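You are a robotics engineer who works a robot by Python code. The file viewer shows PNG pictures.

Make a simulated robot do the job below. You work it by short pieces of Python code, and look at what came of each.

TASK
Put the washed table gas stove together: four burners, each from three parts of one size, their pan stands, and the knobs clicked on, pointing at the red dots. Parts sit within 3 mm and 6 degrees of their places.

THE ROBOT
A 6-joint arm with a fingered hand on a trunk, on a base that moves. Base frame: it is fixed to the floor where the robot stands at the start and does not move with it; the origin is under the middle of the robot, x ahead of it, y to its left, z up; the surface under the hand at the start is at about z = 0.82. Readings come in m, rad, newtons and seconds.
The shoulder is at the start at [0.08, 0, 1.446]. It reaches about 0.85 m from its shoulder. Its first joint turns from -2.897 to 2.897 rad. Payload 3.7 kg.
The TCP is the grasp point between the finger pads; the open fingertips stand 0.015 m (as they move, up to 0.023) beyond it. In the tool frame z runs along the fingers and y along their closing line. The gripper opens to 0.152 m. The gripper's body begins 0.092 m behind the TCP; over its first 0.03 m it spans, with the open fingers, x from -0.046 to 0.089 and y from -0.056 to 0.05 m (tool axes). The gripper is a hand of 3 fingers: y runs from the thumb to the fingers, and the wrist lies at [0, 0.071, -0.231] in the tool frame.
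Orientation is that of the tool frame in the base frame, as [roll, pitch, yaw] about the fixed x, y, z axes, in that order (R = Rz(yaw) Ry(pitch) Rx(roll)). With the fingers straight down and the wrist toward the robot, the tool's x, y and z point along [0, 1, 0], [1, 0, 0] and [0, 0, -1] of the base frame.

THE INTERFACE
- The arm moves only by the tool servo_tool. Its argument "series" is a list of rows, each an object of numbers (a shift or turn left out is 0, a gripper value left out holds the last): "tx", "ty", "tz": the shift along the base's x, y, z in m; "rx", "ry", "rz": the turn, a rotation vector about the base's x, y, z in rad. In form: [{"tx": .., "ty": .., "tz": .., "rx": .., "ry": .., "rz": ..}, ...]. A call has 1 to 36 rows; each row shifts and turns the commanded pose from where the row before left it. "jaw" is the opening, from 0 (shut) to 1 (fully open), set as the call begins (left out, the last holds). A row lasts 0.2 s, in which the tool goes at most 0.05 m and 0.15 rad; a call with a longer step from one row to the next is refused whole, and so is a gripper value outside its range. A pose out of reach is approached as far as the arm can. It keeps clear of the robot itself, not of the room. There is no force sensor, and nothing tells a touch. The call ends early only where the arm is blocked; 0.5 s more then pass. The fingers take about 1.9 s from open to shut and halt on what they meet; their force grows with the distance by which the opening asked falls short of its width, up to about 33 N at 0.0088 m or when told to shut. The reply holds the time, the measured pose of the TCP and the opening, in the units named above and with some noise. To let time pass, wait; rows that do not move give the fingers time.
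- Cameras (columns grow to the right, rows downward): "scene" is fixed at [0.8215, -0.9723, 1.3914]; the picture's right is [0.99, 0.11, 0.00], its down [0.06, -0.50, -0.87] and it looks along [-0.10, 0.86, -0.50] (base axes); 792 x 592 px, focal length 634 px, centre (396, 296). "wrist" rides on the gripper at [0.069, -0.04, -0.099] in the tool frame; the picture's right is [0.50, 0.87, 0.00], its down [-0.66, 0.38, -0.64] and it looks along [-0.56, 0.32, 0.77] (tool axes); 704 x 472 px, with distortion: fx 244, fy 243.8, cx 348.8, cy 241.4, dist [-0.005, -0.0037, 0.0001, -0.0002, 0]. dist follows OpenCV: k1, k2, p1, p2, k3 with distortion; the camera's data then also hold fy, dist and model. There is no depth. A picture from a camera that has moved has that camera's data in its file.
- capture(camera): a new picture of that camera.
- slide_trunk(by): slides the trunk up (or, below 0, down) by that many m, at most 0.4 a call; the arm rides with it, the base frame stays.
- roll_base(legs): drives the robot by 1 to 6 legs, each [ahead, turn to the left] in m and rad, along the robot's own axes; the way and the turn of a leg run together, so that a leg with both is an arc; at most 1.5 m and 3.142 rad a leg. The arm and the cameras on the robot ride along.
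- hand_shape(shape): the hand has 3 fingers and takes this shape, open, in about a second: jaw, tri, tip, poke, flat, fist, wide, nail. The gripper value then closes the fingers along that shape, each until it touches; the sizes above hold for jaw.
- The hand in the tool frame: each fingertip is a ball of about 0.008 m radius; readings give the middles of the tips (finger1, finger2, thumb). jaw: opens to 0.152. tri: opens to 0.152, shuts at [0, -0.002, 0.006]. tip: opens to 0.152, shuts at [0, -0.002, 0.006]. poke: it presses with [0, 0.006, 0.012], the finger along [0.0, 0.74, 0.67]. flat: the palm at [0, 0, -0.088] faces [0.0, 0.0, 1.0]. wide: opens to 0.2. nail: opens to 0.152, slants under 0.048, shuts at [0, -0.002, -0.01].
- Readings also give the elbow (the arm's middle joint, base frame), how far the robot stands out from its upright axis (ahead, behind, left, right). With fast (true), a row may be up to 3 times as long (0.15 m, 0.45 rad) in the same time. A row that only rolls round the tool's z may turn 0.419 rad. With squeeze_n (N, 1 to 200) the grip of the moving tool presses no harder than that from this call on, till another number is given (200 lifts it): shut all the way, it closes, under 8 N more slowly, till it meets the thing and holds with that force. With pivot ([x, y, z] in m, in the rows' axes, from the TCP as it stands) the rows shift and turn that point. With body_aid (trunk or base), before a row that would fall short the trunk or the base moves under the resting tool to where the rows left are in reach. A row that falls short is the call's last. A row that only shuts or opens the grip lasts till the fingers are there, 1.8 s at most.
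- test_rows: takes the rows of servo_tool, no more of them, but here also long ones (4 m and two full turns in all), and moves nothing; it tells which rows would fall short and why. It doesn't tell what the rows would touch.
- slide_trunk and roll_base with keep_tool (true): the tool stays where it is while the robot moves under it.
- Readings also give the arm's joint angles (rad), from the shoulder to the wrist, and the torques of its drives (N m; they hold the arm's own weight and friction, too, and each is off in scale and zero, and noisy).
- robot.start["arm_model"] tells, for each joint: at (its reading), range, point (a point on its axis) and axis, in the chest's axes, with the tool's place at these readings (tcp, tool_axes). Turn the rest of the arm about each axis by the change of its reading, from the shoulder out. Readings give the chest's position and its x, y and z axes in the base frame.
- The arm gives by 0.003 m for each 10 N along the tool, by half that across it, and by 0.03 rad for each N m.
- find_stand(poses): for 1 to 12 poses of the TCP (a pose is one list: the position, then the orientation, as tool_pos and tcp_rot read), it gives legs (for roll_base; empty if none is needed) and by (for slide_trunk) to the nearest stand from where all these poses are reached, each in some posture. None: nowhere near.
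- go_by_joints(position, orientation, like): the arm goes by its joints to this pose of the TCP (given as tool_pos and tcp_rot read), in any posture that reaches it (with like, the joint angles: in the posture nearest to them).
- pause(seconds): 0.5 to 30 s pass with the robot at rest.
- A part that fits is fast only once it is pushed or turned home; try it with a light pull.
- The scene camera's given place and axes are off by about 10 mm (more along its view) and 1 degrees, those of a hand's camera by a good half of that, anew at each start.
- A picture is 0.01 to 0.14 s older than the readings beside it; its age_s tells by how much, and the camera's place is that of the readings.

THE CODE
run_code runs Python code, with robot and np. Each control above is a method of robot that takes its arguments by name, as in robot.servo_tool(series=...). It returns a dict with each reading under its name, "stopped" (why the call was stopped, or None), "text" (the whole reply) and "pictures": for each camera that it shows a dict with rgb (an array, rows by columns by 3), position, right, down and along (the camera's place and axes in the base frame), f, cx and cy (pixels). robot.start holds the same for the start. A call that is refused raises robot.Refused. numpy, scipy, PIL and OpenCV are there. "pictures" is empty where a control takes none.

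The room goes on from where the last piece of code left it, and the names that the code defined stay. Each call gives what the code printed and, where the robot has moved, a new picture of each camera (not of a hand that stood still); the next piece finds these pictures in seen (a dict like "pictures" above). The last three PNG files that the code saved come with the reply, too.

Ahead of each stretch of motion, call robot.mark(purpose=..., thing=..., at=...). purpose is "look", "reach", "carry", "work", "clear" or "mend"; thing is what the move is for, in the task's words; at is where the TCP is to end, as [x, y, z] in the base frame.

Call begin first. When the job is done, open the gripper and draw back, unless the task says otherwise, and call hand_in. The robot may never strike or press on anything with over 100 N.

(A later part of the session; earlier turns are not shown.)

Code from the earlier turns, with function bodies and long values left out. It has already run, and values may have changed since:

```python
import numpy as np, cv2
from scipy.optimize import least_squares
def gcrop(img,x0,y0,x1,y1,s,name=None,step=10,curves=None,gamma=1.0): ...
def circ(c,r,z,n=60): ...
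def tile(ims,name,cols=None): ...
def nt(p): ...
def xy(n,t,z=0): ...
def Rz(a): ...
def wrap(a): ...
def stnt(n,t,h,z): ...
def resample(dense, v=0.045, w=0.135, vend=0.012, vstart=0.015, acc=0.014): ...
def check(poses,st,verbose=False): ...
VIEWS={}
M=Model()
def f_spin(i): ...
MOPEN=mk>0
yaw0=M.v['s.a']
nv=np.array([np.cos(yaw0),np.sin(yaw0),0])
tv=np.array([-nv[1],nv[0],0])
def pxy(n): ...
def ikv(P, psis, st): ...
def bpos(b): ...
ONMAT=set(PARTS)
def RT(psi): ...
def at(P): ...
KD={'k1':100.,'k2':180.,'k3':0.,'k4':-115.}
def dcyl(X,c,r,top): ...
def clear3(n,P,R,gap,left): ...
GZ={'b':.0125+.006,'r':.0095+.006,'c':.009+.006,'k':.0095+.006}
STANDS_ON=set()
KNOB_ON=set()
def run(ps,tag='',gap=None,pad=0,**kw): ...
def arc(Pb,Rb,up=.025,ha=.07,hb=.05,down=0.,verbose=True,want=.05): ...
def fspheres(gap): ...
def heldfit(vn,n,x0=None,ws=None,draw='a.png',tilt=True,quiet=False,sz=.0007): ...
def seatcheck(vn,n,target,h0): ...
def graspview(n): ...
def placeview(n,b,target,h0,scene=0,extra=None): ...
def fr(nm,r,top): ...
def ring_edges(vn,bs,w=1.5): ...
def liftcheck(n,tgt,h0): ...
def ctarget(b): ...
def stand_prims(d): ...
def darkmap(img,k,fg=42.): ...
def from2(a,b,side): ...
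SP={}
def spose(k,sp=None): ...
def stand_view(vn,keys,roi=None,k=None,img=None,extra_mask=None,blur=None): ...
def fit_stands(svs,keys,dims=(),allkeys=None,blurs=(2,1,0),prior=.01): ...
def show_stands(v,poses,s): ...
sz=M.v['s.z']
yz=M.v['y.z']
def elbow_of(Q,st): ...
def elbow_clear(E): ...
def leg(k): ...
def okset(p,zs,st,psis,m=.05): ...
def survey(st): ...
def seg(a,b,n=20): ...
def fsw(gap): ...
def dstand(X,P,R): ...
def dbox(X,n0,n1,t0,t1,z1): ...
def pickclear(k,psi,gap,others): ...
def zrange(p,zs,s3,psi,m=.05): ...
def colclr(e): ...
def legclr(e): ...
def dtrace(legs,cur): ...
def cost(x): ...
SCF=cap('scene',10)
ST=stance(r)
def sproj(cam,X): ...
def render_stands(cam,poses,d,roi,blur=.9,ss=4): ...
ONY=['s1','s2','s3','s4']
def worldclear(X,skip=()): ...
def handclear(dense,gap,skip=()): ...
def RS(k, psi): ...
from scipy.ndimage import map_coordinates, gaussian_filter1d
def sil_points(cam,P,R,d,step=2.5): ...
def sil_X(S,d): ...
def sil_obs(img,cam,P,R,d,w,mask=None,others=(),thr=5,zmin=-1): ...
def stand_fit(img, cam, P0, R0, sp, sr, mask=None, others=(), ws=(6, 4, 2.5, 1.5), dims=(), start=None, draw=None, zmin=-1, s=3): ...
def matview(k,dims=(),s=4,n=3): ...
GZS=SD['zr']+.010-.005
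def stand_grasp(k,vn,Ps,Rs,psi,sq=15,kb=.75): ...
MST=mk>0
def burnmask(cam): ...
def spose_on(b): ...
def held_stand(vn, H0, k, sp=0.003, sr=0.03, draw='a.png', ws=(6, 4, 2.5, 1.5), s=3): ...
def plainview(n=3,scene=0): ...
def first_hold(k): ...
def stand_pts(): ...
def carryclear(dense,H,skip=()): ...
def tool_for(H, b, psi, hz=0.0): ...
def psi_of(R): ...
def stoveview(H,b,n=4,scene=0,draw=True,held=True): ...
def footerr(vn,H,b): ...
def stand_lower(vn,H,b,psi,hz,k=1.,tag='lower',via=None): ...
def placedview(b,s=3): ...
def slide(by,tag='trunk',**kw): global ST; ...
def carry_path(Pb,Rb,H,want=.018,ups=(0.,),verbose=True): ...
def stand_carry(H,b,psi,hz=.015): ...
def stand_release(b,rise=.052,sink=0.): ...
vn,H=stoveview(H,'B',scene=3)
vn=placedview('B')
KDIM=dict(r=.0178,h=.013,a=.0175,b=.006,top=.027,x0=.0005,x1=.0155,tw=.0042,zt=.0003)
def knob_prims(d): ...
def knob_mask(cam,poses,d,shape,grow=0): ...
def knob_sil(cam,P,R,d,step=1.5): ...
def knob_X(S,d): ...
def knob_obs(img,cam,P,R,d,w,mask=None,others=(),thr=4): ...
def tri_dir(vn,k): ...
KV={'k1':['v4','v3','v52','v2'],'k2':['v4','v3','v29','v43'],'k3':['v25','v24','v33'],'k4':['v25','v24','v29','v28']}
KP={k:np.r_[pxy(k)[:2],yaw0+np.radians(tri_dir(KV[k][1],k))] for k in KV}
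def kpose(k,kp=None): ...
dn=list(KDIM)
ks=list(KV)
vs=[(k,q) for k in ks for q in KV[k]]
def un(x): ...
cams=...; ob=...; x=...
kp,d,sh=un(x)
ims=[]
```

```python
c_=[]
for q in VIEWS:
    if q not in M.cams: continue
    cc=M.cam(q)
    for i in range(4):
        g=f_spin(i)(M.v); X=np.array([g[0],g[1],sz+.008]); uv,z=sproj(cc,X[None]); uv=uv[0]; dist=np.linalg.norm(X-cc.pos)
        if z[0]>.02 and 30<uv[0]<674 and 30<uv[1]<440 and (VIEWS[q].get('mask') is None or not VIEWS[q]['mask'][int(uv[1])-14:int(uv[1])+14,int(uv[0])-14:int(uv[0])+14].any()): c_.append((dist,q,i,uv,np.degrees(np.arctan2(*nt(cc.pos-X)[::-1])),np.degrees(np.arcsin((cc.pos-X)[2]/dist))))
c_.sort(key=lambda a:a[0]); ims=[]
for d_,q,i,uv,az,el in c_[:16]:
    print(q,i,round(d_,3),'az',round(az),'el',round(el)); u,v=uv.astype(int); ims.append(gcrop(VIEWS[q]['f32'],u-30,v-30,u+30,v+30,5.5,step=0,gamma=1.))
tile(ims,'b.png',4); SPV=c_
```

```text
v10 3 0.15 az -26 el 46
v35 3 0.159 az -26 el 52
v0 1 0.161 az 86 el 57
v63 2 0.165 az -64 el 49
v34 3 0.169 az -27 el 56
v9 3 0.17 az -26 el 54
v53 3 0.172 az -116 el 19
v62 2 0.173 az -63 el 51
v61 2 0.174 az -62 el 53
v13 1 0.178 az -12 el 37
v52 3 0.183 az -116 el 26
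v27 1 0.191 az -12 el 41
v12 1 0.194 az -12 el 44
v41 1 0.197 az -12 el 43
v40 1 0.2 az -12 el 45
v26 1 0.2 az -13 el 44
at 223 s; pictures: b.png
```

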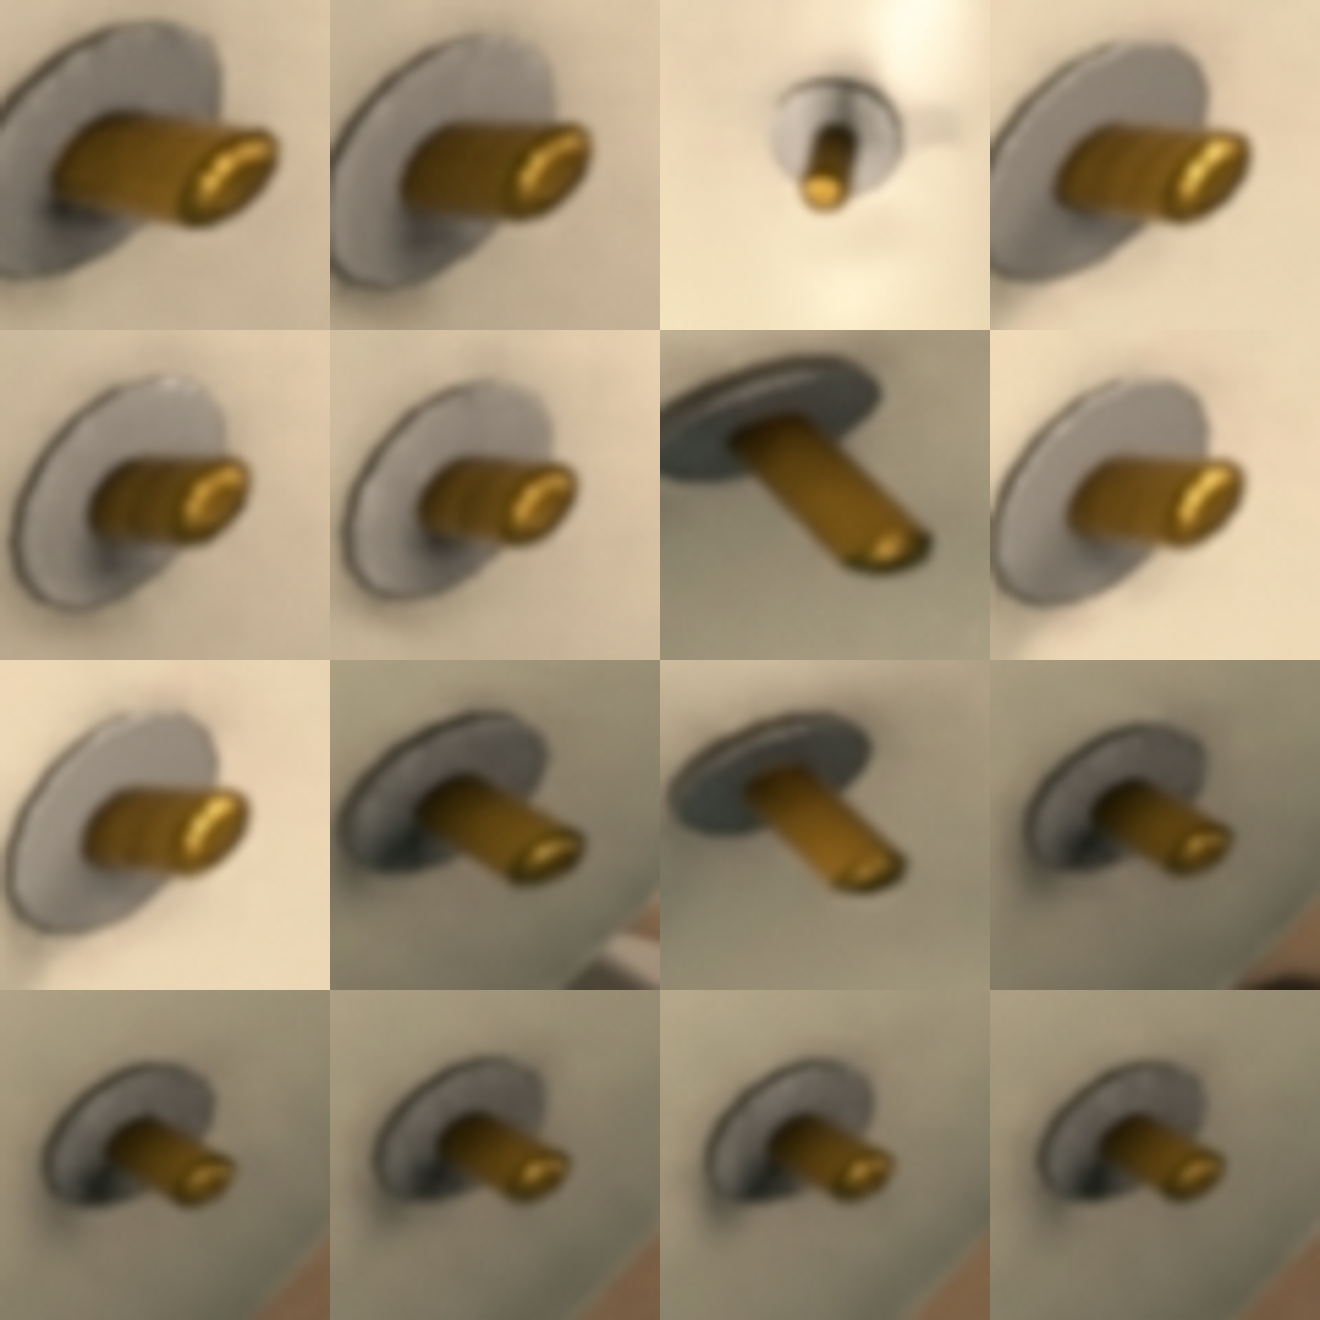

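```python
PD=dict(r=.003,H=.0135,ch=.0008,rw=.009,hw=.001,dn=0.,dt=0.)
def spin_prims(d):
    a=np.linspace(0,2*np.pi,48,endpoint=False); o=xy(d['dn'],d['dt']); ring=lambda r,z:np.c_[r*np.cos(a),r*np.sin(a),np.full(48,z)]+o
    return [np.r_[ring(d['r'],d['hw']),ring(d['r'],d['H']-d['ch']),ring(d['r']-d['ch'],d['H'])],np.r_[ring(d['rw'],0),ring(d['rw'],d['hw'])]]
def spos(i): g=f_spin(i)(M.v); return np.array([g[0],g[1],M.v['s.z']])
def spin_obs(img,cam,P,d,w,mask=None):
    out=[]; prs=spin_prims(d); pin=None
    for j,hl in enumerate(prs):
        U,z=sproj(cam,hl+P); idx=cv2.convexHull(U.astype(np.float32),returnPoints=False).ravel(); cen=U.mean(0); acc=0
        if j==0: pin=cv2.convexHull(U.astype(np.float32))
        for i0,i1 in zip(idx,np.roll(idx,-1)):
            e=U[i1]-U[i0]; L_=np.linalg.norm(e); acc+=L_
            if L_<.05 or acc<1.2: continue
            acc=0; n2=np.array([e[1],-e[0]])/L_; n2*=np.sign(n2@(U[i0]-cen)); m=max(int(L_/1.2),1)
            for f in (np.arange(m)+.5)/m:
                q=U[i0]+e*f
                if j==1 and cv2.pointPolygonTest(pin,(float(q[0]),float(q[1])),True)>-3: continue
                out.append((j,i0,i1,f,*n2,*q))
    S=np.array(out); uv=S[:,6:8]; n2=S[:,4:6]; smp=lambda im,q:map_coordinates(im,[q[...,1],q[...,0]],order=1,mode='nearest')
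    ok=(uv[:,0]>w+3)&(uv[:,0]<700-w)&(uv[:,1]>w+3)&(uv[:,1]<468-w)
    if mask is not None:
        for s_ in (-2,0,3): ok&=smp(mask.astype(np.float32),uv+n2*s_)<.1
    S,uv,n2=S[ok],uv[ok],n2[ok]; ss=np.arange(-w-2,w+2.01,.25); Q=uv[:,None]+n2[:,None]*ss[None,:,None]
    pr=np.where(S[:,:1]==0,smp(img[...,2].astype(np.float32),Q),smp(img.mean(2).astype(np.float32),Q)); dv=gaussian_filter1d(pr,2.4,axis=1,order=1,mode='nearest')*4
    win=np.where(abs(ss)<=w)[0]; k=win[0]+dv[:,win].argmax(1); i=np.arange(len(k)); a,b,c_=dv[i,k-1],dv[i,k],dv[i,k+1]
    good=(b>4)&(k>win[0])&(k<win[-1]); off=ss[k]+.25*.5*(a-c_)/np.minimum(a-2*b+c_,-1e-6)
    return S[good],(uv+n2*off[:,None])[good],np.clip(b[good]/20,.2,1.)
def spin_X(S,d):
    X=np.zeros((len(S),3))
    for j,hl in enumerate(spin_prims(d)):
        r=S[:,0]==j; i0,i1=S[r,1].astype(int),S[r,2].astype(int); X[r]=hl[i0]+(hl[i1]-hl[i0])*S[r,3:4]
    return X
vs=[(q,i) for d_,q,i,*_ in SPV[:24]]; dn=list(PD); x=np.zeros(len(dn)+2*len(vs)); cams=[M.cam(q) for q,i in vs]
for w in (3,2,1.5,1.5):
    d={q:PD[q]+x[j] for j,q in enumerate(dn)}; ob=[spin_obs(VIEWS[q]['f32'],cc,spos(i),d,w) for (q,i),cc in zip(vs,cams)]
    def rs(x):
        d={q:PD[q]+x[j] for j,q in enumerate(dn)}; sh=x[len(dn):].reshape(-1,2)*1e3; out=[x[:len(dn)]/.002,sh.ravel()/.2]
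        for (q,i),(S,uv,wt),cc,s_ in zip(vs,ob,cams,sh): out.append(((sproj(cc,spin_X(S,d)+spos(i))[0]+s_-uv)*S[:,4:6]).sum(1)*wt/.4)
        return np.concatenate(out)
    x=least_squares(rs,x,loss='soft_l1',x_scale=.001,max_nfev=6).x
PD={q:PD[q]+x[j] for j,q in enumerate(dn)}; print({q:round(v,5) for q,v in PD.items()}); print(vs); print((x[len(dn):].reshape(-1,2)*1e3).round(2).T)
ims=[]
for (q,i),(S,uv,wt),cc in list(zip(vs,ob,cams))[:9]:
    U=sproj(cc,spin_X(S,PD)+spos(i))[0]; u,v=U.mean(0).astype(int); u=min(u,668); v=max(v,35); ims.append(gcrop(VIEWS[q]['f32'],u-35,v-35,u+35,v+35,6,step=0,curves=[U,(uv,(255,0,255))]))
tile(ims,'b.png',3)
```

```text
{'r': np.float64(0.00271), 'H': np.float64(0.01356), 'ch': np.float64(0.00064), 'rw': np.float64(0.00791), 'hw': np.float64(0.00191), 'dn': np.float64(0.00012), 'dt': np.float64(-1e-05)}
[('v10', 3), ('v35', 3), ('v0', 1), ('v63', 2), ('v34', 3), ('v9', 3), ('v53', 3), ('v62', 2), ('v61', 2), ('v13', 1), ('v52', 3), ('v27', 1), ('v12', 1), ('v41', 1), ('v40', 1), ('v26', 1), ('v39', 1), ('v64', 2), ('v0', 2), ('v61', 1), ('v64', 1), ('v0', 3), ('v64', 0), ('v1', 2)]
[[ 0.03 -0.1  -0.19 -0.31 -0.03  0.01  0.37 -0.14 -0.11 -0.18 -0.19  0.06 -0.08  0.25 -0.11  0.09  0.02 -0.14 -0.28 -0.05 -0.14 -0.26 -0.03  0.13]
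 [ 0.07  0.18  0.02  0.28  0.15 -0.07 -1.    0.05 -0.06  0.07 -0.19  0.05  0.08  0.09  0.13  0.06  0.09  0.03  0.11 -0.19 -0.12  0.13 -0.19  0.  ]]
at 223 s; pictures: b.png
```

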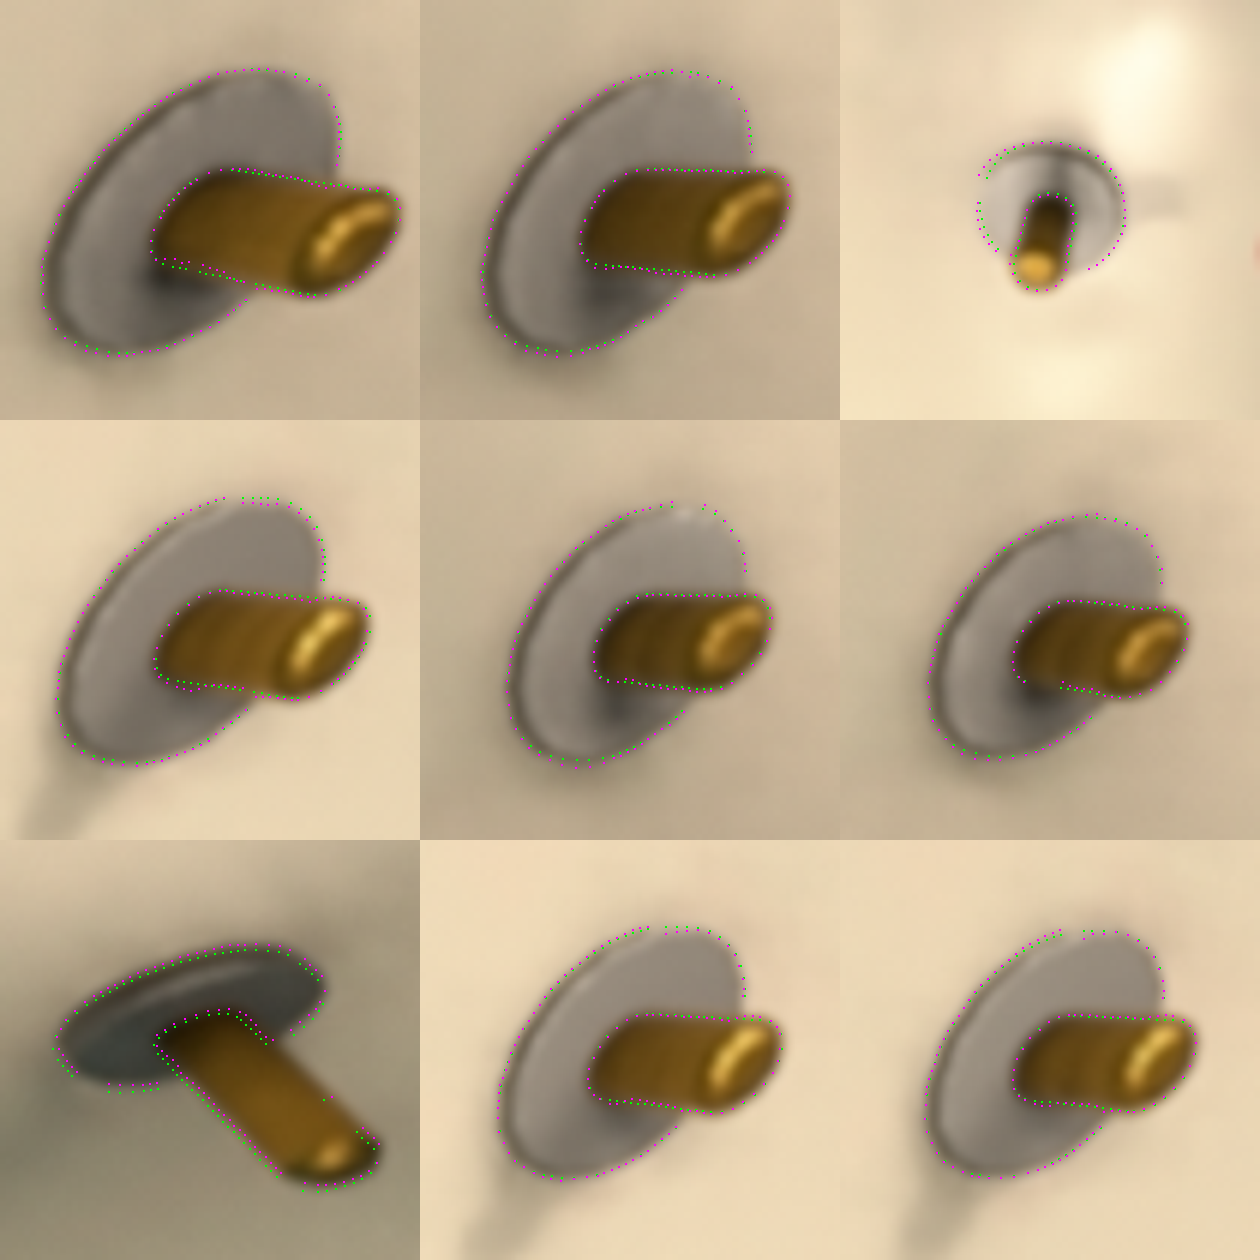

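```python
mz=M.v['m.z']; GK=GZ['k']; HOME=sz+PD['hw']
PSD=np.arange(-180,180,5.)
def okmask(p,zs,st,psis=PSD,m=.05): return np.min([ikv(np.array([p[0],p[1],z]),np.radians(psis)+yaw0,st)[0] for z in zs],0)>m
def radial(p,st): return np.degrees(wrap(np.arctan2(p[1]-st[1]-.08*np.sin(st[2]),p[0]-st[0]-.08*np.cos(st[2]))-yaw0))
w180=lambda a:(np.asarray(a)+180)%360-180
# finger clearance at the spindles (all stands on, fingers opened after the press) and at the mat
so_=set(STANDS_ON); STANDS_ON.add('A'); F=fspheres(.0357+.014)
def sclear(i,psi):
    X=F[:,:3]@RT(psi).T+spos(i)+[0,0,PD['hw']+GK]; return min((dstand(X,*spose_on(b))-F[:,3]).min() for b in 'AC')
SCL=np.array([[sclear(i,a) for a in PSD] for i in range(4)]); STANDS_ON.clear(); STANDS_ON.update(so_)
for i in range(4): print(i,(SCL[i][:24]*1e3).round().astype(int))
for k in KP:
    print(k,[int(round(clear3(k,pxy(k)+[0,0,mz+GK],RT(a),.0357+.014,list(KP))[0]*1e3)) for a in PSD[:24]])
print(PSD[:24])
```

```text
0 [ 5  5  4  5  8 12 16 21 26 31 28 25 21 17 14 11  9  7  5  4  3  3  3  4]
1 [ 5  4  4  6  9  9  9 10 11 13 16 18 21 25 28 32 36 36 31 26 21 16 12  8]
2 [ 5  8 12 16 21 26 31 35 36 32 28 25 21 18 16 13 12 10  9  9  9  6  4  4]
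3 [ 6  4  3  3  3  4  5  7  9 11 14 17 21 24 28 31 26 21 17 12  8  5  4  5]
k1 [25, 23, 22, 21, 21, 21, 22, 24, 24, 22, 21, 20, 21, 23, 25, 27, 29, 31, 33, 36, 36, 32, 29, 27]
k2 [-6, -7, -6, -5, -3, -1, 2, 6, 9, 13, 17, 21, 19, 17, 15, 14, 13, 14, 15, 12, 9, 5, 1, -2]
k3 [18, 18, 17, 14, 12, 10, 9, 7, 5, 3, 1, -2, -6, -7, -6, -5, -3, -1, 2, 6, 9, 13, 17, 19]
k4 [12, 15, 17, 20, 23, 26, 28, 30, 33, 32, 28, 24, 20, 16, 13, 10, 8, 7, 7, 8, 8, 8, 9, 10]
[-180. -175. -170. -165. -160. -155. -150. -145. -140. -135. -130. -125. -120. -115. -110. -105. -100.  -95.  -90.  -85.  -80.  -75.  -70.  -65.]
at 223 s; pictures: none, as the robot has not moved
```

```python
import itertools,time
KS=list(KP)
# pairwise clearance at the mat
PCL={(k,o):np.array([clear3(k,pxy(k)+[0,0,mz+GK],RT(a),.0357+.014,[o])[0] for a in PSD]) for k in KS for o in KS if o!=k}
def stance_plan(st,psiA,need=.008,m=.07,verbose=False):
    opt={}
    for k in KS:
        okp=okmask(pxy(k),(mz+GK,mz+GK+.04),st,m=m); rk=radial(pxy(k),st)
        for i in range(4):
            pl=PSD-KD[k]; oks=okmask(spos(i),(HOME+GK-.006,HOME+GK+.035),st,pl,m); ri=radial(spos(i),st)
            sc=np.interp(w180(pl),PSD,SCL[i],period=360); ok=okp&oks&(sc>need)
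            a=w180(PSD-rk); b=w180(pl-ri); opt[k,i]=(ok,a,b,rk,ri)
    best=(1e9,None); rA=radial(bpos('A'),st); a0=w180(psiA-rA)
    mv=lambda a,ra,b,rb:np.abs((b+rb)-(a+ra))+60*(a*b<0)
    for order in itertools.permutations(KS):
        okc={k:np.all([PCL[k,o]>need for o in order[j+1:]]+[np.ones(72,bool)],0) for j,k in enumerate(order)}
        for asg in itertools.permutations(range(4)):
            cost=np.array([0.]); pb=np.array([a0]); pr=rA; back=[]; good=True
            for k,i in zip(order,asg):
                ok,a,b,rk,ri=opt[k,i]; idx=np.where(ok&okc[k])[0]
                if not len(idx): good=False; break
                C=cost[:,None]+mv(pb[:,None],pr,a[idx][None],rk); j=C.argmin(0); cost=C.min(0)+mv(a[idx],rk,b[idx],ri); back.append((idx,j)); pb=b[idx]; pr=ri
            if good and cost.min()<best[0]:
                j=cost.argmin(); sol=[]
                for (idx,jj),k,i in zip(back[::-1],order[::-1],asg[::-1]): q=idx[j]; sol.append((k,i,PSD[q],round(opt[k,i][1][q]),round(float(w180(PSD[q]-KD[k]))),round(opt[k,i][2][q]))); j=jj[j]
                best=(cost.min(),sol[::-1])
    return best
t0=time.time(); out=[]
for n_ in (.08,.14,.20,.26):
    for t_ in (-.30,-.38,-.46):
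        for z in (1.435,1.475):
            st_=stnt(n_-.08+.08,t_,0,z)
            okA=okset(bpos('A'),(sz+GZS,sz+GZS+.06),st_,np.array([25,85,115,175,-155,-95,-65.]))
            if not okA: continue
            b=stance_plan(st_,okA[0] if 115 not in okA else 115); out.append((b[0],n_,t_,z,okA,b[1]))
            if time.time()-t0>100: break
for o in sorted(out,key=lambda a:a[0]): print(round(o[0]),*o[1:5],[(a,b,int(c),d,e,f) for a,b,c,d,e,f in o[5]] if o[5] else None)
```

```text
792 0.2 -0.46 1.475 [175, -155, -95, -65] [('k2', 2, 120, 149, -52, -97), ('k3', 3, -115, -91, -107, -136), ('k4', 0, -135, -104, -4, -66), ('k1', 1, 55, 69, -42, -96)]
818 0.26 -0.46 1.475 [175, -155, -95, -65] [('k2', 1, 135, 169, -37, -101), ('k4', 2, 55, 91, -174, 132), ('k3', 3, 125, 152, 133, 95), ('k1', 0, 95, 112, -2, -70)]
833 0.2 -0.46 1.435 [175, -155, -95, -65] [('k2', 1, 135, 164, -37, -92), ('k4', 2, 55, 86, -174, 141), ('k3', 3, 125, 149, 133, 104), ('k1', 0, 80, 94, -17, -78)]
878 0.2 -0.38 1.435 [175, -155, -95, -65] [('k2', 1, 100, 139, -72, -118), ('k3', 2, -115, -82, -107, -138), ('k1', 3, -145, -119, 118, 108), ('k4', 0, 90, 129, -139, 165)]
934 0.14 -0.46 1.475 [175, -155, -95] [('k2', 0, 140, 165, -32, -87), ('k1', 1, 55, 67, -42, -89), ('k4', 2, 175, -157, -54, -92), ('k3', 3, -135, -114, -127, -151)]
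939 0.2 -0.38 1.475 [175, -155, -95, -65] [('k1', 0, 70, 96, -27, -82), ('k2', 1, 20, 59, -152, 162), ('k3', 2, 125, 158, 133, 102), ('k4', 3, 130, 169, -99, -110)]
940 0.14 -0.46 1.435 [175, -155, -95, -65] [('k2', 0, 135, 160, -37, -92), ('k3', 2, -115, -94, -107, -145), ('k4', 1, -170, -142, -39, -87), ('k1', 3, -105, -93, 158, 135)]
1000000000 0.08 -0.3 1.435 [115, 175, -95, -65] None
1000000000 0.08 -0.3 1.475 [115, 175, -95, -65] None
1000000000 0.08 -0.38 1.435 [175, -95] None
1000000000 0.08 -0.38 1.475 [175, -95] None
1000000000 0.08 -0.46 1.435 [175, -155] None
1000000000 0.14 -0.3 1.435 [115, 175, -95, -65] None
1000000000 0.14 -0.3 1.475 [115, 175, -95, -65] None
1000000000 0.14 -0.38 1.435 [115, 175, -95, -65] None
1000000000 0.14 -0.38 1.475 [115, 175, -155, -95, -65] None
1000000000 0.2 -0.3 1.435 [175, -95] None
1000000000 0.2 -0.3 1.475 [175, -95, -65] None
1000000000 0.26 -0.3 1.435 [175, -155, -95] None
1000000000 0.26 -0.3 1.475 [175, -155, -95, -65] None
1000000000 0.26 -0.38 1.435 [175, -155, -95, -65] None
1000000000 0.26 -0.38 1.475 [175, -155, -95, -65] None
1000000000 0.26 -0.46 1.435 [175, -155, -95, -65] None
at 223 s; pictures: none, as the robot has not moved
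```

```python
gn,gt,gz=np.arange(.74,.93,.004),np.arange(.31,.40,.002),np.arange(.828,.93,.004)
GG=np.array([[a,b,c_] for a in gn for b in gt for c_ in gz]); XX=GG[:,:1]*nv+GG[:,1:2]*tv+GG[:,2:]*[0,0,1]
alive=np.ones(len(XX),bool); votes=np.zeros(len(XX)); ims=[]
for q in ('sc','v57','v58','v59','v60','v65','v66','v67','v72','v73','v74','v78'):
    cc=M.cam(q); im=SCF['f32'] if q=='sc' else VIEWS[q]['f32']; R_,G_,B_=np.moveaxis(cv2.GaussianBlur(im,(0,0),.7),-1,0)
    pink=(R_>1.25*G_)&(B_>.88*G_)&(R_>45); dark=(im.max(2)<72)&(abs(R_-G_)<14)
    occ=dark|(np.zeros_like(pink) if q=='sc' else (VIEWS[q]['mask']|MST|MOPEN if q!='v57' else VIEWS[q]['mask']))
    okm=cv2.dilate((pink|occ).astype(np.uint8),np.ones((3,3)))>0
    U,z=sproj(cc,XX); Ui=np.round(U).astype(int); ins=(z>.02)&(Ui[:,0]>=0)&(Ui[:,0]<im.shape[1])&(Ui[:,1]>=0)&(Ui[:,1]<im.shape[0]); Ui[~ins]=0
    alive&=~ins|okm[Ui[:,1],Ui[:,0]]; votes+=ins&pink[Ui[:,1],Ui[:,0]]
V=GG[alive&(votes>=2)]; print(len(V))
for a in gn[::2]:
    s_=V[abs(V[:,0]-a)<.003]
    if len(s_): j=s_[:,1].argmin(); print(round(a,3),'nearest t',s_[j,1].round(3),'z',s_[j,2].round(3))
CL=XX[alive&(votes>=2)]
from scipy.spatial import cKDTree
tr=cKDTree(CL); F=fsw(.152)
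for a in (114,117,120,174,177,180,183,185):
    X=np.concatenate([F[:,:3]@RT(a).T+np.r_[SP['s3'][:2],yz+GZS+h] for h in (0,.02,.04)]); print(a,((tr.query(X)[0]-np.tile(F[:,3],3)).min()*1e3).round(1),'own',((dstand(X,*spose('s3'))-np.tile(F[:,3],3)).min()*1e3).round(1),okset(SP['s3'],(yz+GZS,yz+.09,yz+.14),ST,np.array([a*1.])))
```

```text
13022
0.756 nearest t 0.398 z 0.828
0.764 nearest t 0.382 z 0.828
0.772 nearest t 0.354 z 0.892
0.78 nearest t 0.34 z 0.9
0.788 nearest t 0.326 z 0.904
0.796 nearest t 0.316 z 0.904
0.804 nearest t 0.316 z 0.904
0.812 nearest t 0.312 z 0.912
0.82 nearest t 0.31 z 0.876
0.828 nearest t 0.31 z 0.872
0.836 nearest t 0.31 z 0.872
0.844 nearest t 0.31 z 0.872
0.852 nearest t 0.31 z 0.872
0.86 nearest t 0.31 z 0.904
0.868 nearest t 0.31 z 0.908
0.876 nearest t 0.324 z 0.88
0.884 nearest t 0.326 z 0.876
0.892 nearest t 0.392 z 0.884
0.9 nearest t 0.396 z 0.9
114 -10.6 own 5.3 [114]
117 -10.2 own 6.3 [117]
120 -11.2 own 6.3 [120]
174 -11.0 own 5.3 [174]
177 -11.1 own 6.3 [177]
180 -10.7 own 6.3 [180]
183 -9.8 own 6.3 [183]
185 -7.2 own 5.4 [185]
at 223 s; pictures: none, as the robot has not moved
```

```python
ims=[]
for q in ('sc','v57','v65','v66','v72','v73'):
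    cc=M.cam(q); im=SCF['f32'] if q=='sc' else VIEWS[q]['f32']; cv_=[]
    for az,col in ((120,(0,255,0)),(54,(0,255,255))):
        c0=np.r_[SP['s3'][:2],0]+.0845*(nv*np.cos(np.radians(az))+tv*np.sin(np.radians(az)))
        for z in (.842,.87,.90): cv_.append((sproj(cc,circ(c0,.0105,z,24))[0],col))
    cv_.append((sproj(cc,seg(xy(.72,.362,.886),xy(.96,.362,.886),49))[0],(255,255,0)))
    u,v=sproj(cc,xy(.83,.35,.87)[None])[0][0].astype(int); h=45 if q=='sc' else 90; u=np.clip(u,h,im.shape[1]-h); v=np.clip(v,h,im.shape[0]-h)
    ims.append(gcrop(im,u-h,v-h,u+h,v+h,450/2/h,step=0,curves=cv_,gamma=.7))
tile(ims,'b.png',3)
```

```text
at 223 s; pictures: b.png
```

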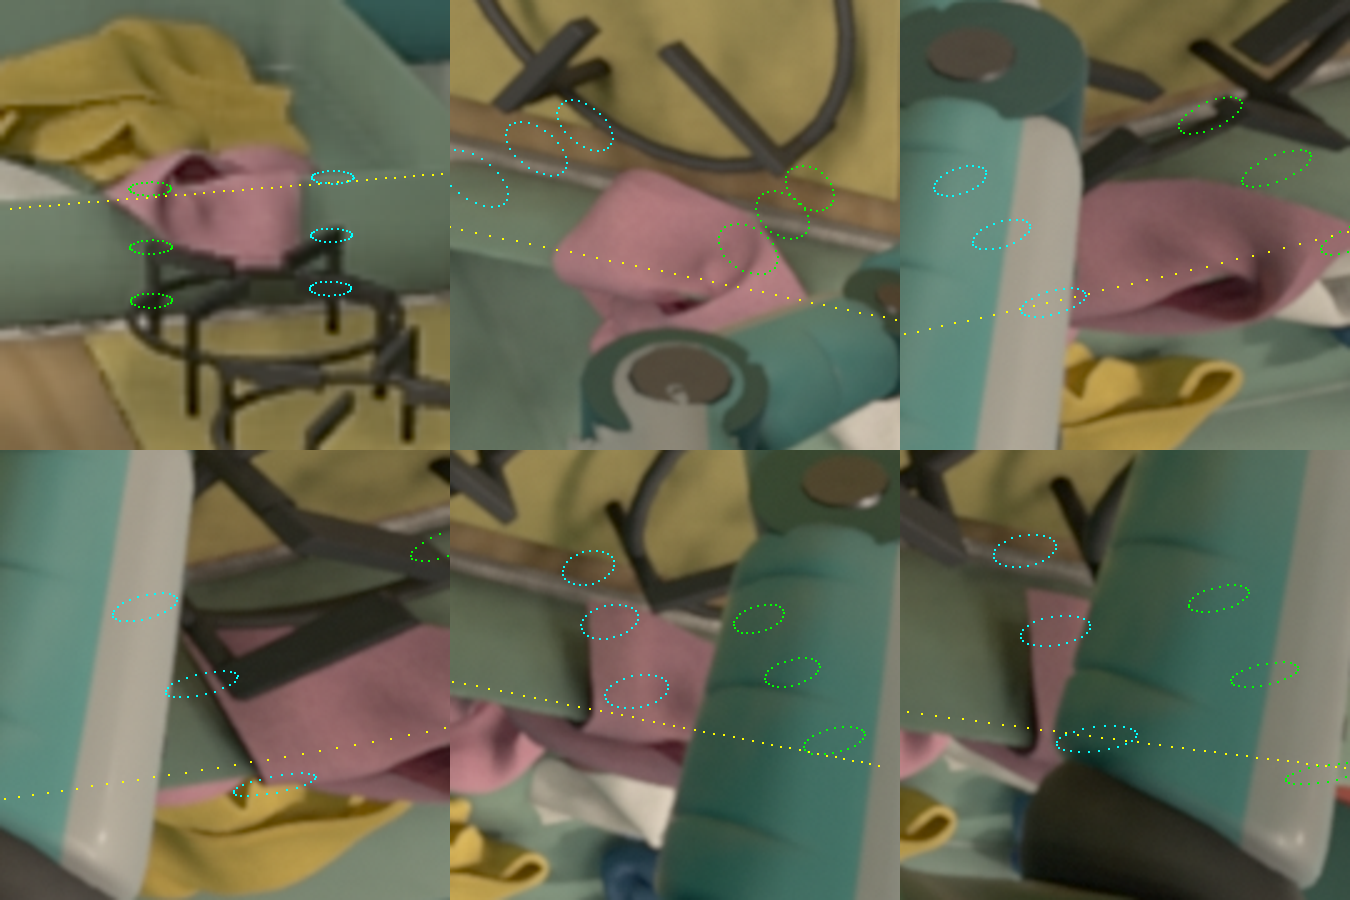

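```python
psi=RS('s3',180)+2.5
def worldclear(X,skip=()):
    d=np.minimum(dbox(X,.456,.89,-.41,-.008,sz+.005),dbox(X,.39,.975,.355,.75,.89)); d=np.minimum(d,dbox(X,.805,.868,.336,.42,.905)); d=np.minimum(d,dbox(X,.78,.868,.35,.42,.905)); d=np.minimum(d,X[:,2]-yz); d=np.minimum(d,1.14-nt(X)[:,0])
    for q in ONY:
        if q not in skip: d=np.minimum(d,dstand(X,*spose(q)))
    for b in 'ABCD':
        d=np.minimum(d,dcyl(X,bpos(b),.031,sz+.04))
        if b in STANDS_ON and b not in skip: d=np.minimum(d,dstand(X,bpos(b)+[0,0,sz],Rz(M.v['s.a']+np.pi/4)))
    for i in range(4):
        if i not in skip: d=np.minimum(d,dcyl(X,np.r_[f_spin(i)(M.v)[:2],0],.018 if i in KNOB_ON else .004,sz+(.03 if i in KNOB_ON else .014)))
    for k in ONMAT:
        if k not in skip:
            P,R=kpose(k); Y=(X-P)@R; d=np.minimum(d,dcyl(X,P*[1,1,0],.018,mz+.013)); d=np.minimum(d,np.linalg.norm(np.maximum(np.c_[abs(Y[:,0])-.017,abs(Y[:,1])-.006,Y[:,2]-.027],0),axis=1))
    return d
Ph=np.r_[SP['s3'][:2],yz+.092]; Rh=RT(psi)
d=arc(Ph,Rh,up=0,ha=.03,hb=.07); cl=handclear(d[::4],.152); print(psi,(cl*1e3).round()); assert cl.min()>.010
ps=resample(d,vend=.006); print(len(ps),check(ps,ST))
robot.mark(purpose='reach',thing='pan stand',at=at(np.r_[SP['s3'][:2],yz+GZS]))
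r=run(ps,'hover')
vn,Ps,Rs,inf=matview('s3')
cc=M.cam(vn); c0=np.r_[SP['s3'][:2],0]+.0845*(nv*np.cos(np.radians(psi-60))+tv*np.sin(np.radians(psi-60)))
gcrop(VIEWS[vn]['f32'],230,200,470,380,5,'b.png',step=0,gamma=.7,curves=[sproj(cc,circ(c0,.0105,z,24))[0] for z in (.842,.87,.895)])
```

```text
margin 0.109 D 0.49 pw 1.0 bulge 0
182.1031050656584 [19. 21. 25. 31. 41. 38. 27. 24. 34. 52. 74. 75. 68. 68. 67. 58. 45. 32. 21. 14.]
11 (np.float64(0.12), np.float64(0.492))
hover t 225.4 stopped None nt [0.8268 0.2635] z 0.9204 err mm [-2.6  3.5  2.3] rot mrad [-3.3 -2.8 -4.8] gap 0.1516 chest z 1.4338
v79 n 564 med 0.16 shift [-0.7  0.4  1.6] rot deg [ 0.05 -0.08  0.07] sd [0.08 0.08 0.12 1.84 2.03 1.34] {}
stand - tool [  1.4  -1.3 -94.5] bias [ 2.2 -1.7 -4. ] [3.2 0.2 3.5]
at 225 s; pictures: scene, wrist, a.png, b.png
```

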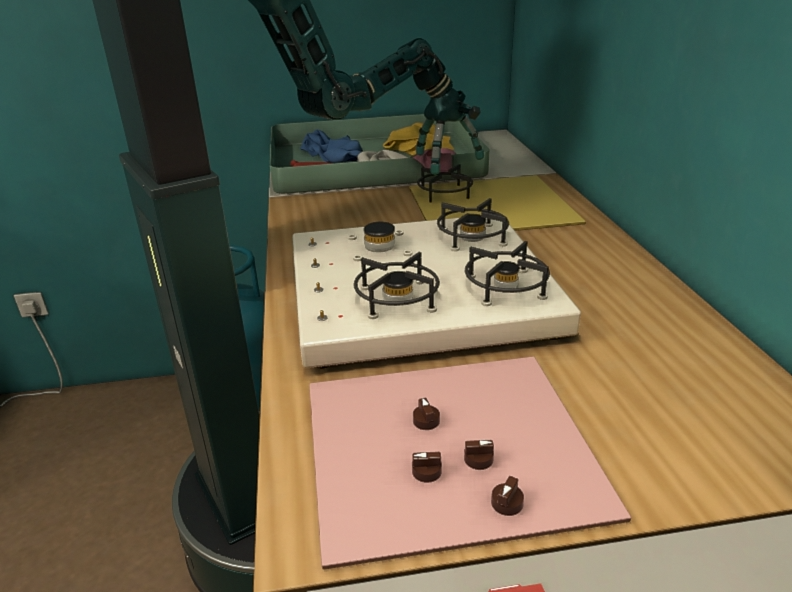

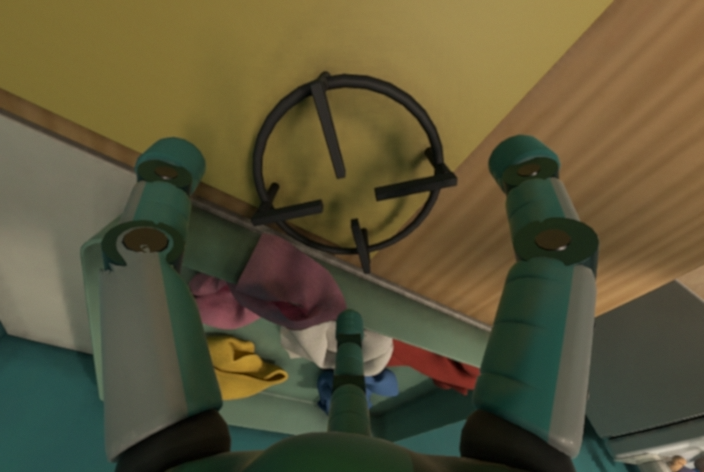

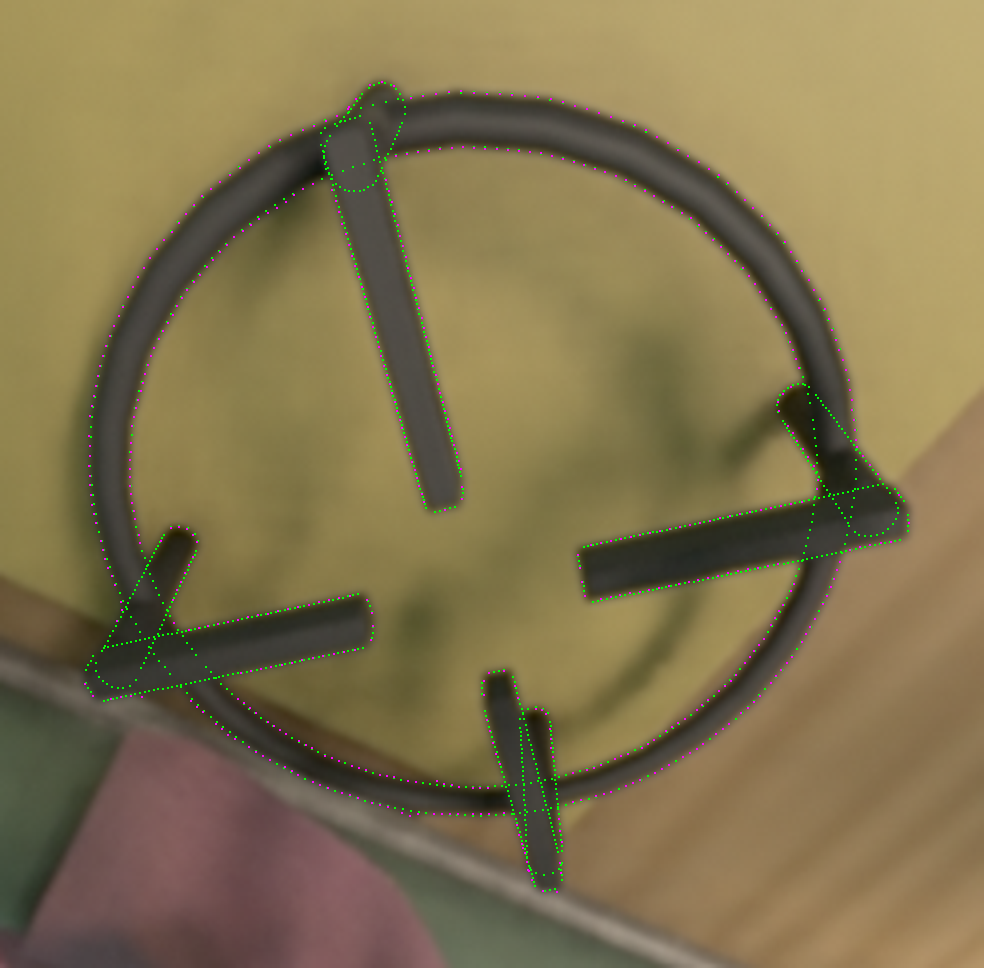

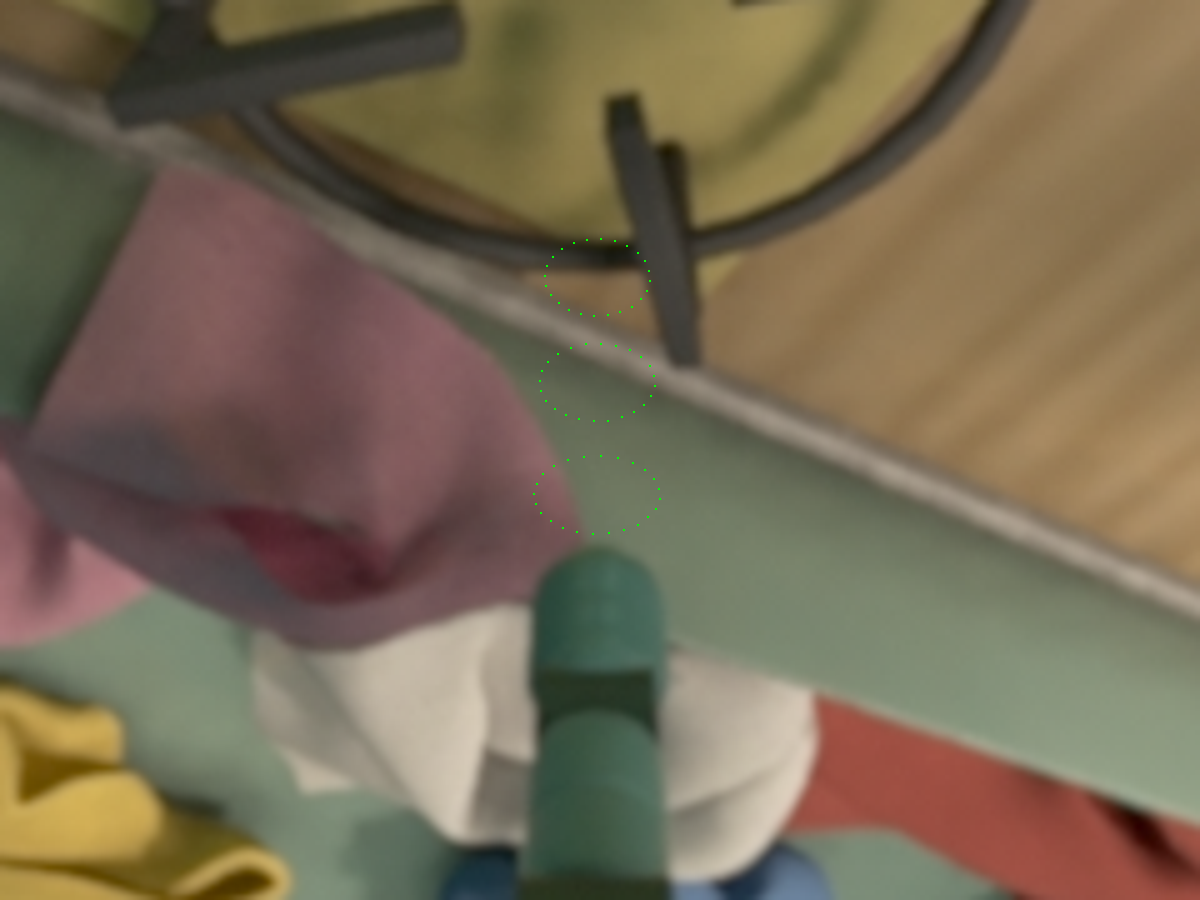

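```python
r=stand_grasp('s3',vn,Ps,Rs,psi)
vn,H=first_hold('s3')
Pq,Rq=tool_for(H,'A',180); print(nt(Pq),Pq[2],psi_of(Rq))
```

```text
clear [9. 9. 8. 8. 8. 8. 8. 8. 8. 8. 8. 8. 8. 8. 8. 8. 8. 8. 7. 7. 7. 7. 6. 6.]
5 (np.float64(0.505), np.float64(0.528))
down t 226.6 stopped None nt [0.8247 0.2592] z 0.8599 err mm [-4.3 -0.5  1.8] rot mrad [-7.1 -4.3 -0.3] gap 0.1516 chest z 1.4338
shut t 227.9 stopped None nt [0.8251 0.2593] z 0.8598 err mm [-3.9 -0.2  1.7] rot mrad [-5.4 -5.9 -0.3] gap 0.1313 chest z 1.4338
[[0.0628, 0.0361, 0.0054], [-0.0615, 0.036, 0.0064], [-0.0003, -0.0763, 0.0066]]
v80 held [-0.6  -1.42 33.32] moved [-0.6  -1.42 -2.3 ] [ 0.03 -0.04  0.02] tilt in hand [ 0.28 -0.27] world tilt [-0.01 -0.05] n 622 med 0.19
[ 0.6124 -0.1077] 0.9117196551380335 -177.18021327325977
at 228 s; pictures: scene, wrist, a.png
```

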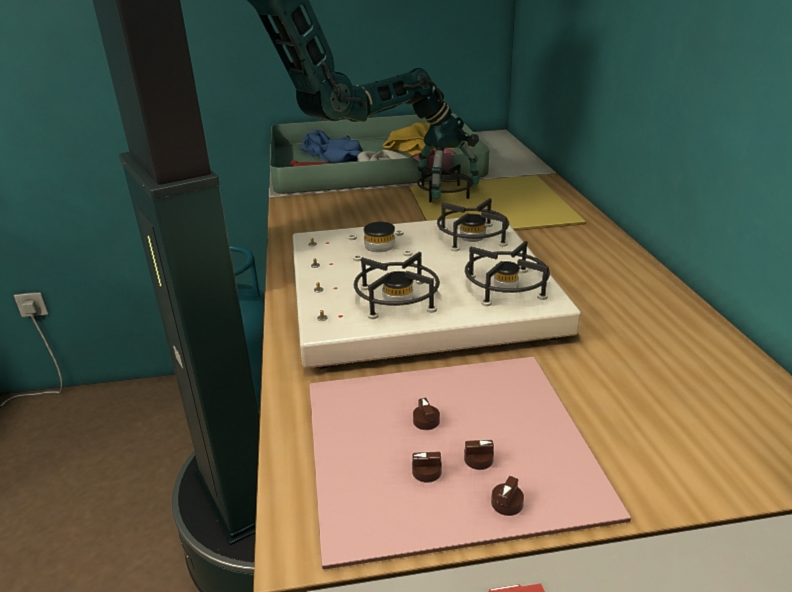

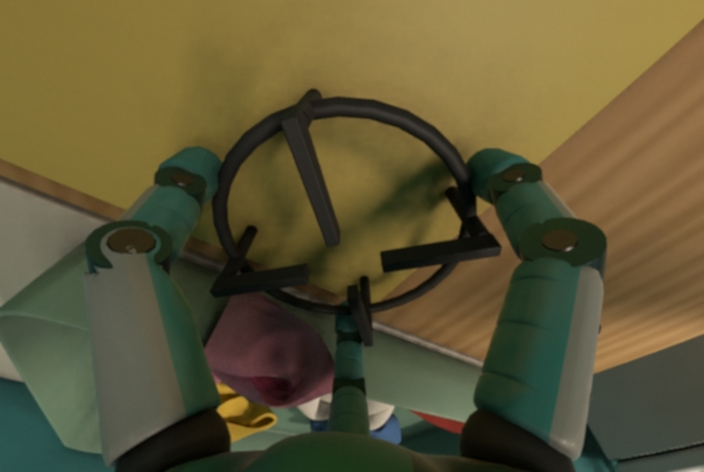

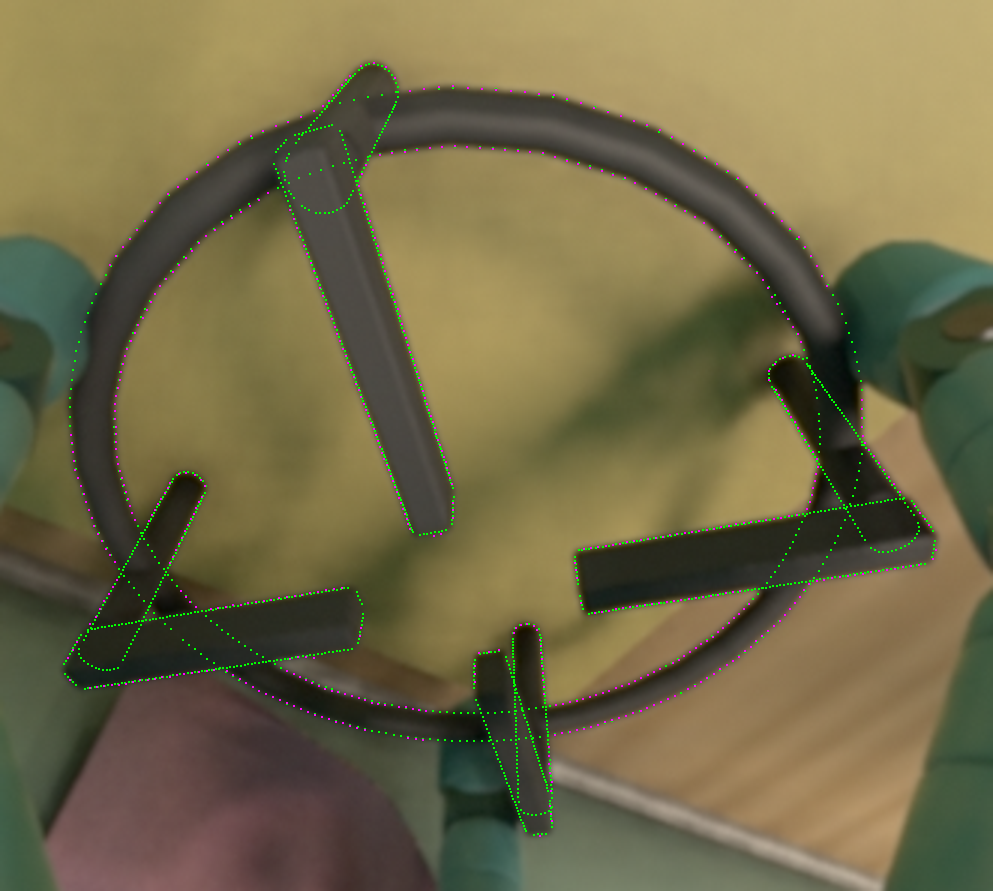

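```python
t0=time.time(); out=[]
for n_ in (.24,.27,.30,.33,.36):
    for t_ in (-.42,-.45,-.48,-.51):
        for z in (1.435,1.472):
            st_=stnt(n_-.08,t_,0,z)
            okA=okset(bpos('A'),(sz+GZS,sz+GZS+.07),st_,np.array([182.5]))
            if not okA: continue
            b=stance_plan(st_,182.5); out.append((b[0],n_,t_,z,b[1]))
print(time.time()-t0)
for o in sorted(out,key=lambda a:a[0]):
    if o[4]: print(round(o[0]),*o[1:4],[(a,b,int(c),d,e,f) for a,b,c,d,e,f in o[4]])
```

```text
1.9543399810791016
795 0.3 -0.48 1.472 [('k2', 2, 120, 147, -52, -102), ('k3', 3, -100, -78, -92, -128), ('k4', 0, -130, -100, 1, -64), ('k1', 1, 60, 72, -37, -96)]
806 0.3 -0.51 1.435 [('k2', 1, 145, 168, -27, -89), ('k4', 2, 55, 82, -174, 132), ('k3', 3, 135, 153, 143, 102), ('k1', 0, 95, 101, -2, -68)]
806 0.33 -0.51 1.435 [('k2', 1, 145, 170, -27, -93), ('k4', 2, 55, 84, -174, 128), ('k3', 3, 145, 164, 153, 107), ('k1', 0, 95, 102, -2, -71)]
810 0.3 -0.45 1.472 [('k2', 2, 120, 152, -52, -98), ('k3', 3, -95, -69, -87, -116), ('k4', 0, -140, -106, -9, -73), ('k1', 1, 55, 72, -42, -98)]
811 0.33 -0.51 1.472 [('k2', 1, 145, 170, -27, -93), ('k4', 2, 55, 84, -174, 128), ('k3', 3, 135, 154, 143, 97), ('k1', 0, 90, 97, -7, -76)]
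811 0.33 -0.48 1.472 [('k2', 1, 140, 170, -32, -96), ('k4', 2, 55, 87, -174, 131), ('k3', 3, 130, 154, 138, 97), ('k1', 0, 100, 113, 3, -65)]
815 0.27 -0.45 1.472 [('k2', 1, 100, 129, -72, -125), ('k3', 3, -115, -91, -107, -133), ('k4', 0, -145, -113, -14, -74), ('k1', 2, 50, 65, -47, -88)]
821 0.36 -0.51 1.472 [('k2', 1, 135, 163, -37, -107), ('k4', 2, 55, 86, -174, 123), ('k3', 3, 140, 161, 148, 96), ('k1', 0, 100, 108, 3, -70)]
821 0.27 -0.51 1.435 [('k2', 1, 145, 166, -27, -85), ('k4', 2, 55, 80, -174, 136), ('k3', 3, 130, 146, 138, 101), ('k1', 0, 80, 86, -17, -80)]
821 0.3 -0.51 1.472 [('k2', 0, 145, 168, -27, -94), ('k4', 2, 55, 82, -174, 132), ('k3', 3, 125, 143, 133, 92), ('k1', 1, 80, 86, -17, -78)]
824 0.24 -0.48 1.472 [('k2', 1, 145, 168, -27, -79), ('k1', 2, 50, 60, -47, -89), ('k3', 3, -115, -96, -107, -136), ('k4', 0, -160, -133, -29, -88)]
825 0.27 -0.48 1.472 [('k2', 2, 120, 145, -52, -98), ('k3', 3, -115, -95, -107, -139), ('k4', 0, -145, -117, -14, -76), ('k1', 1, 60, 71, -37, -92)]
826 0.36 -0.51 1.435 [('k2', 1, 135, 163, -37, -107), ('k4', 2, 55, 86, -174, 123), ('k3', 3, 150, 171, 158, 106), ('k1', 0, 95, 103, -2, -75)]
826 0.3 -0.48 1.435 [('k2', 1, 140, 167, -32, -91), ('k4', 2, 55, 85, -174, 136), ('k3', 3, 135, 157, 143, 107), ('k1', 0, 85, 97, -12, -77)]
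826 0.33 -0.48 1.435 [('k2', 1, 140, 170, -32, -96), ('k4', 2, 55, 87, -174, 131), ('k3', 3, 140, 164, 148, 107), ('k1', 0, 85, 98, -12, -80)]
827 0.27 -0.42 1.472 [('k1', 0, 80, 100, -17, -74), ('k2', 2, 40, 73, -132, -170), ('k3', 3, -115, -87, -107, -126), ('k4', 1, -170, -135, -39, -89)]
836 0.27 -0.48 1.435 [('k2', 1, 135, 160, -37, -93), ('k4', 2, 55, 83, -174, 140), ('k3', 3, 125, 145, 133, 101), ('k1', 0, 85, 96, -12, -73)]
846 0.3 -0.45 1.435 [('k2', 1, 135, 167, -37, -94), ('k4', 2, 55, 89, -174, 140), ('k3', 3, 130, 156, 138, 109), ('k1', 0, 75, 92, -22, -85)]
850 0.24 -0.45 1.472 [('k1', 0, 85, 99, -12, -68), ('k2', 3, 35, 62, -137, -161), ('k4', 1, -170, -140, -39, -88), ('k3', 2, -125, -102, -117, -155)]
851 0.27 -0.51 1.472 [('k2', 0, 140, 161, -32, -96), ('k4', 2, 65, 90, -164, 146), ('k3', 3, 120, 136, 128, 91), ('k1', 1, 80, 86, -17, -74)]
871 0.24 -0.48 1.435 [('k2', 1, 135, 158, -37, -89), ('k4', 2, 75, 102, -154, 163), ('k3', 3, 125, 144, 133, 104), ('k1', 0, 90, 100, -7, -65)]
875 0.24 -0.51 1.435 [('k2', 1, 100, 119, -72, -127), ('k1', 2, -125, -120, 138, 93), ('k3', 3, 125, 140, 133, 99), ('k4', 0, 100, 123, -129, 170)]
875 0.24 -0.51 1.472 [('k2', 1, 100, 119, -72, -127), ('k1', 2, -135, -130, 128, 83), ('k3', 3, 125, 140, 133, 99), ('k4', 0, 100, 123, -129, 170)]
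875 0.3 -0.42 1.472 [('k2', 1, 100, 136, -72, -126), ('k1', 3, -135, -113, 128, 106), ('k3', 2, 125, 155, 133, 92), ('k4', 0, 100, 137, -129, 169)]
875 0.3 -0.42 1.435 [('k2', 1, 100, 136, -72, -126), ('k3', 2, -115, -85, -107, -148), ('k1', 3, -135, -113, 128, 106), ('k4', 0, 100, 137, -129, 169)]
880 0.24 -0.45 1.435 [('k2', 1, 100, 127, -72, -121), ('k1', 2, -125, -111, 138, 100), ('k3', 3, 130, 153, 138, 115), ('k4', 0, 95, 125, -134, 169)]
880 0.27 -0.42 1.435 [('k2', 1, 100, 133, -72, -122), ('k1', 2, -125, -105, 138, 101), ('k3', 3, 125, 153, 133, 114), ('k4', 0, 95, 130, -134, 168)]
880 0.27 -0.45 1.435 [('k2', 1, 100, 129, -72, -125), ('k1', 2, -120, -105, 143, 102), ('k3', 3, 130, 154, 138, 112), ('k4', 0, 95, 127, -134, 166)]
885 0.24 -0.42 1.435 [('k2', 1, 100, 131, -72, -118), ('k1', 2, -130, -111, 133, 100), ('k3', 3, 125, 151, 133, 116), ('k4', 0, 90, 123, -139, 166)]
950 0.24 -0.42 1.472 [('k4', 0, 125, 158, -104, -159), ('k3', 2, -140, -114, -132, -166), ('k1', 3, -130, -111, 133, 116), ('k2', 1, 135, 166, -37, -83)]
at 228 s; pictures: none, as the robot has not moved
```

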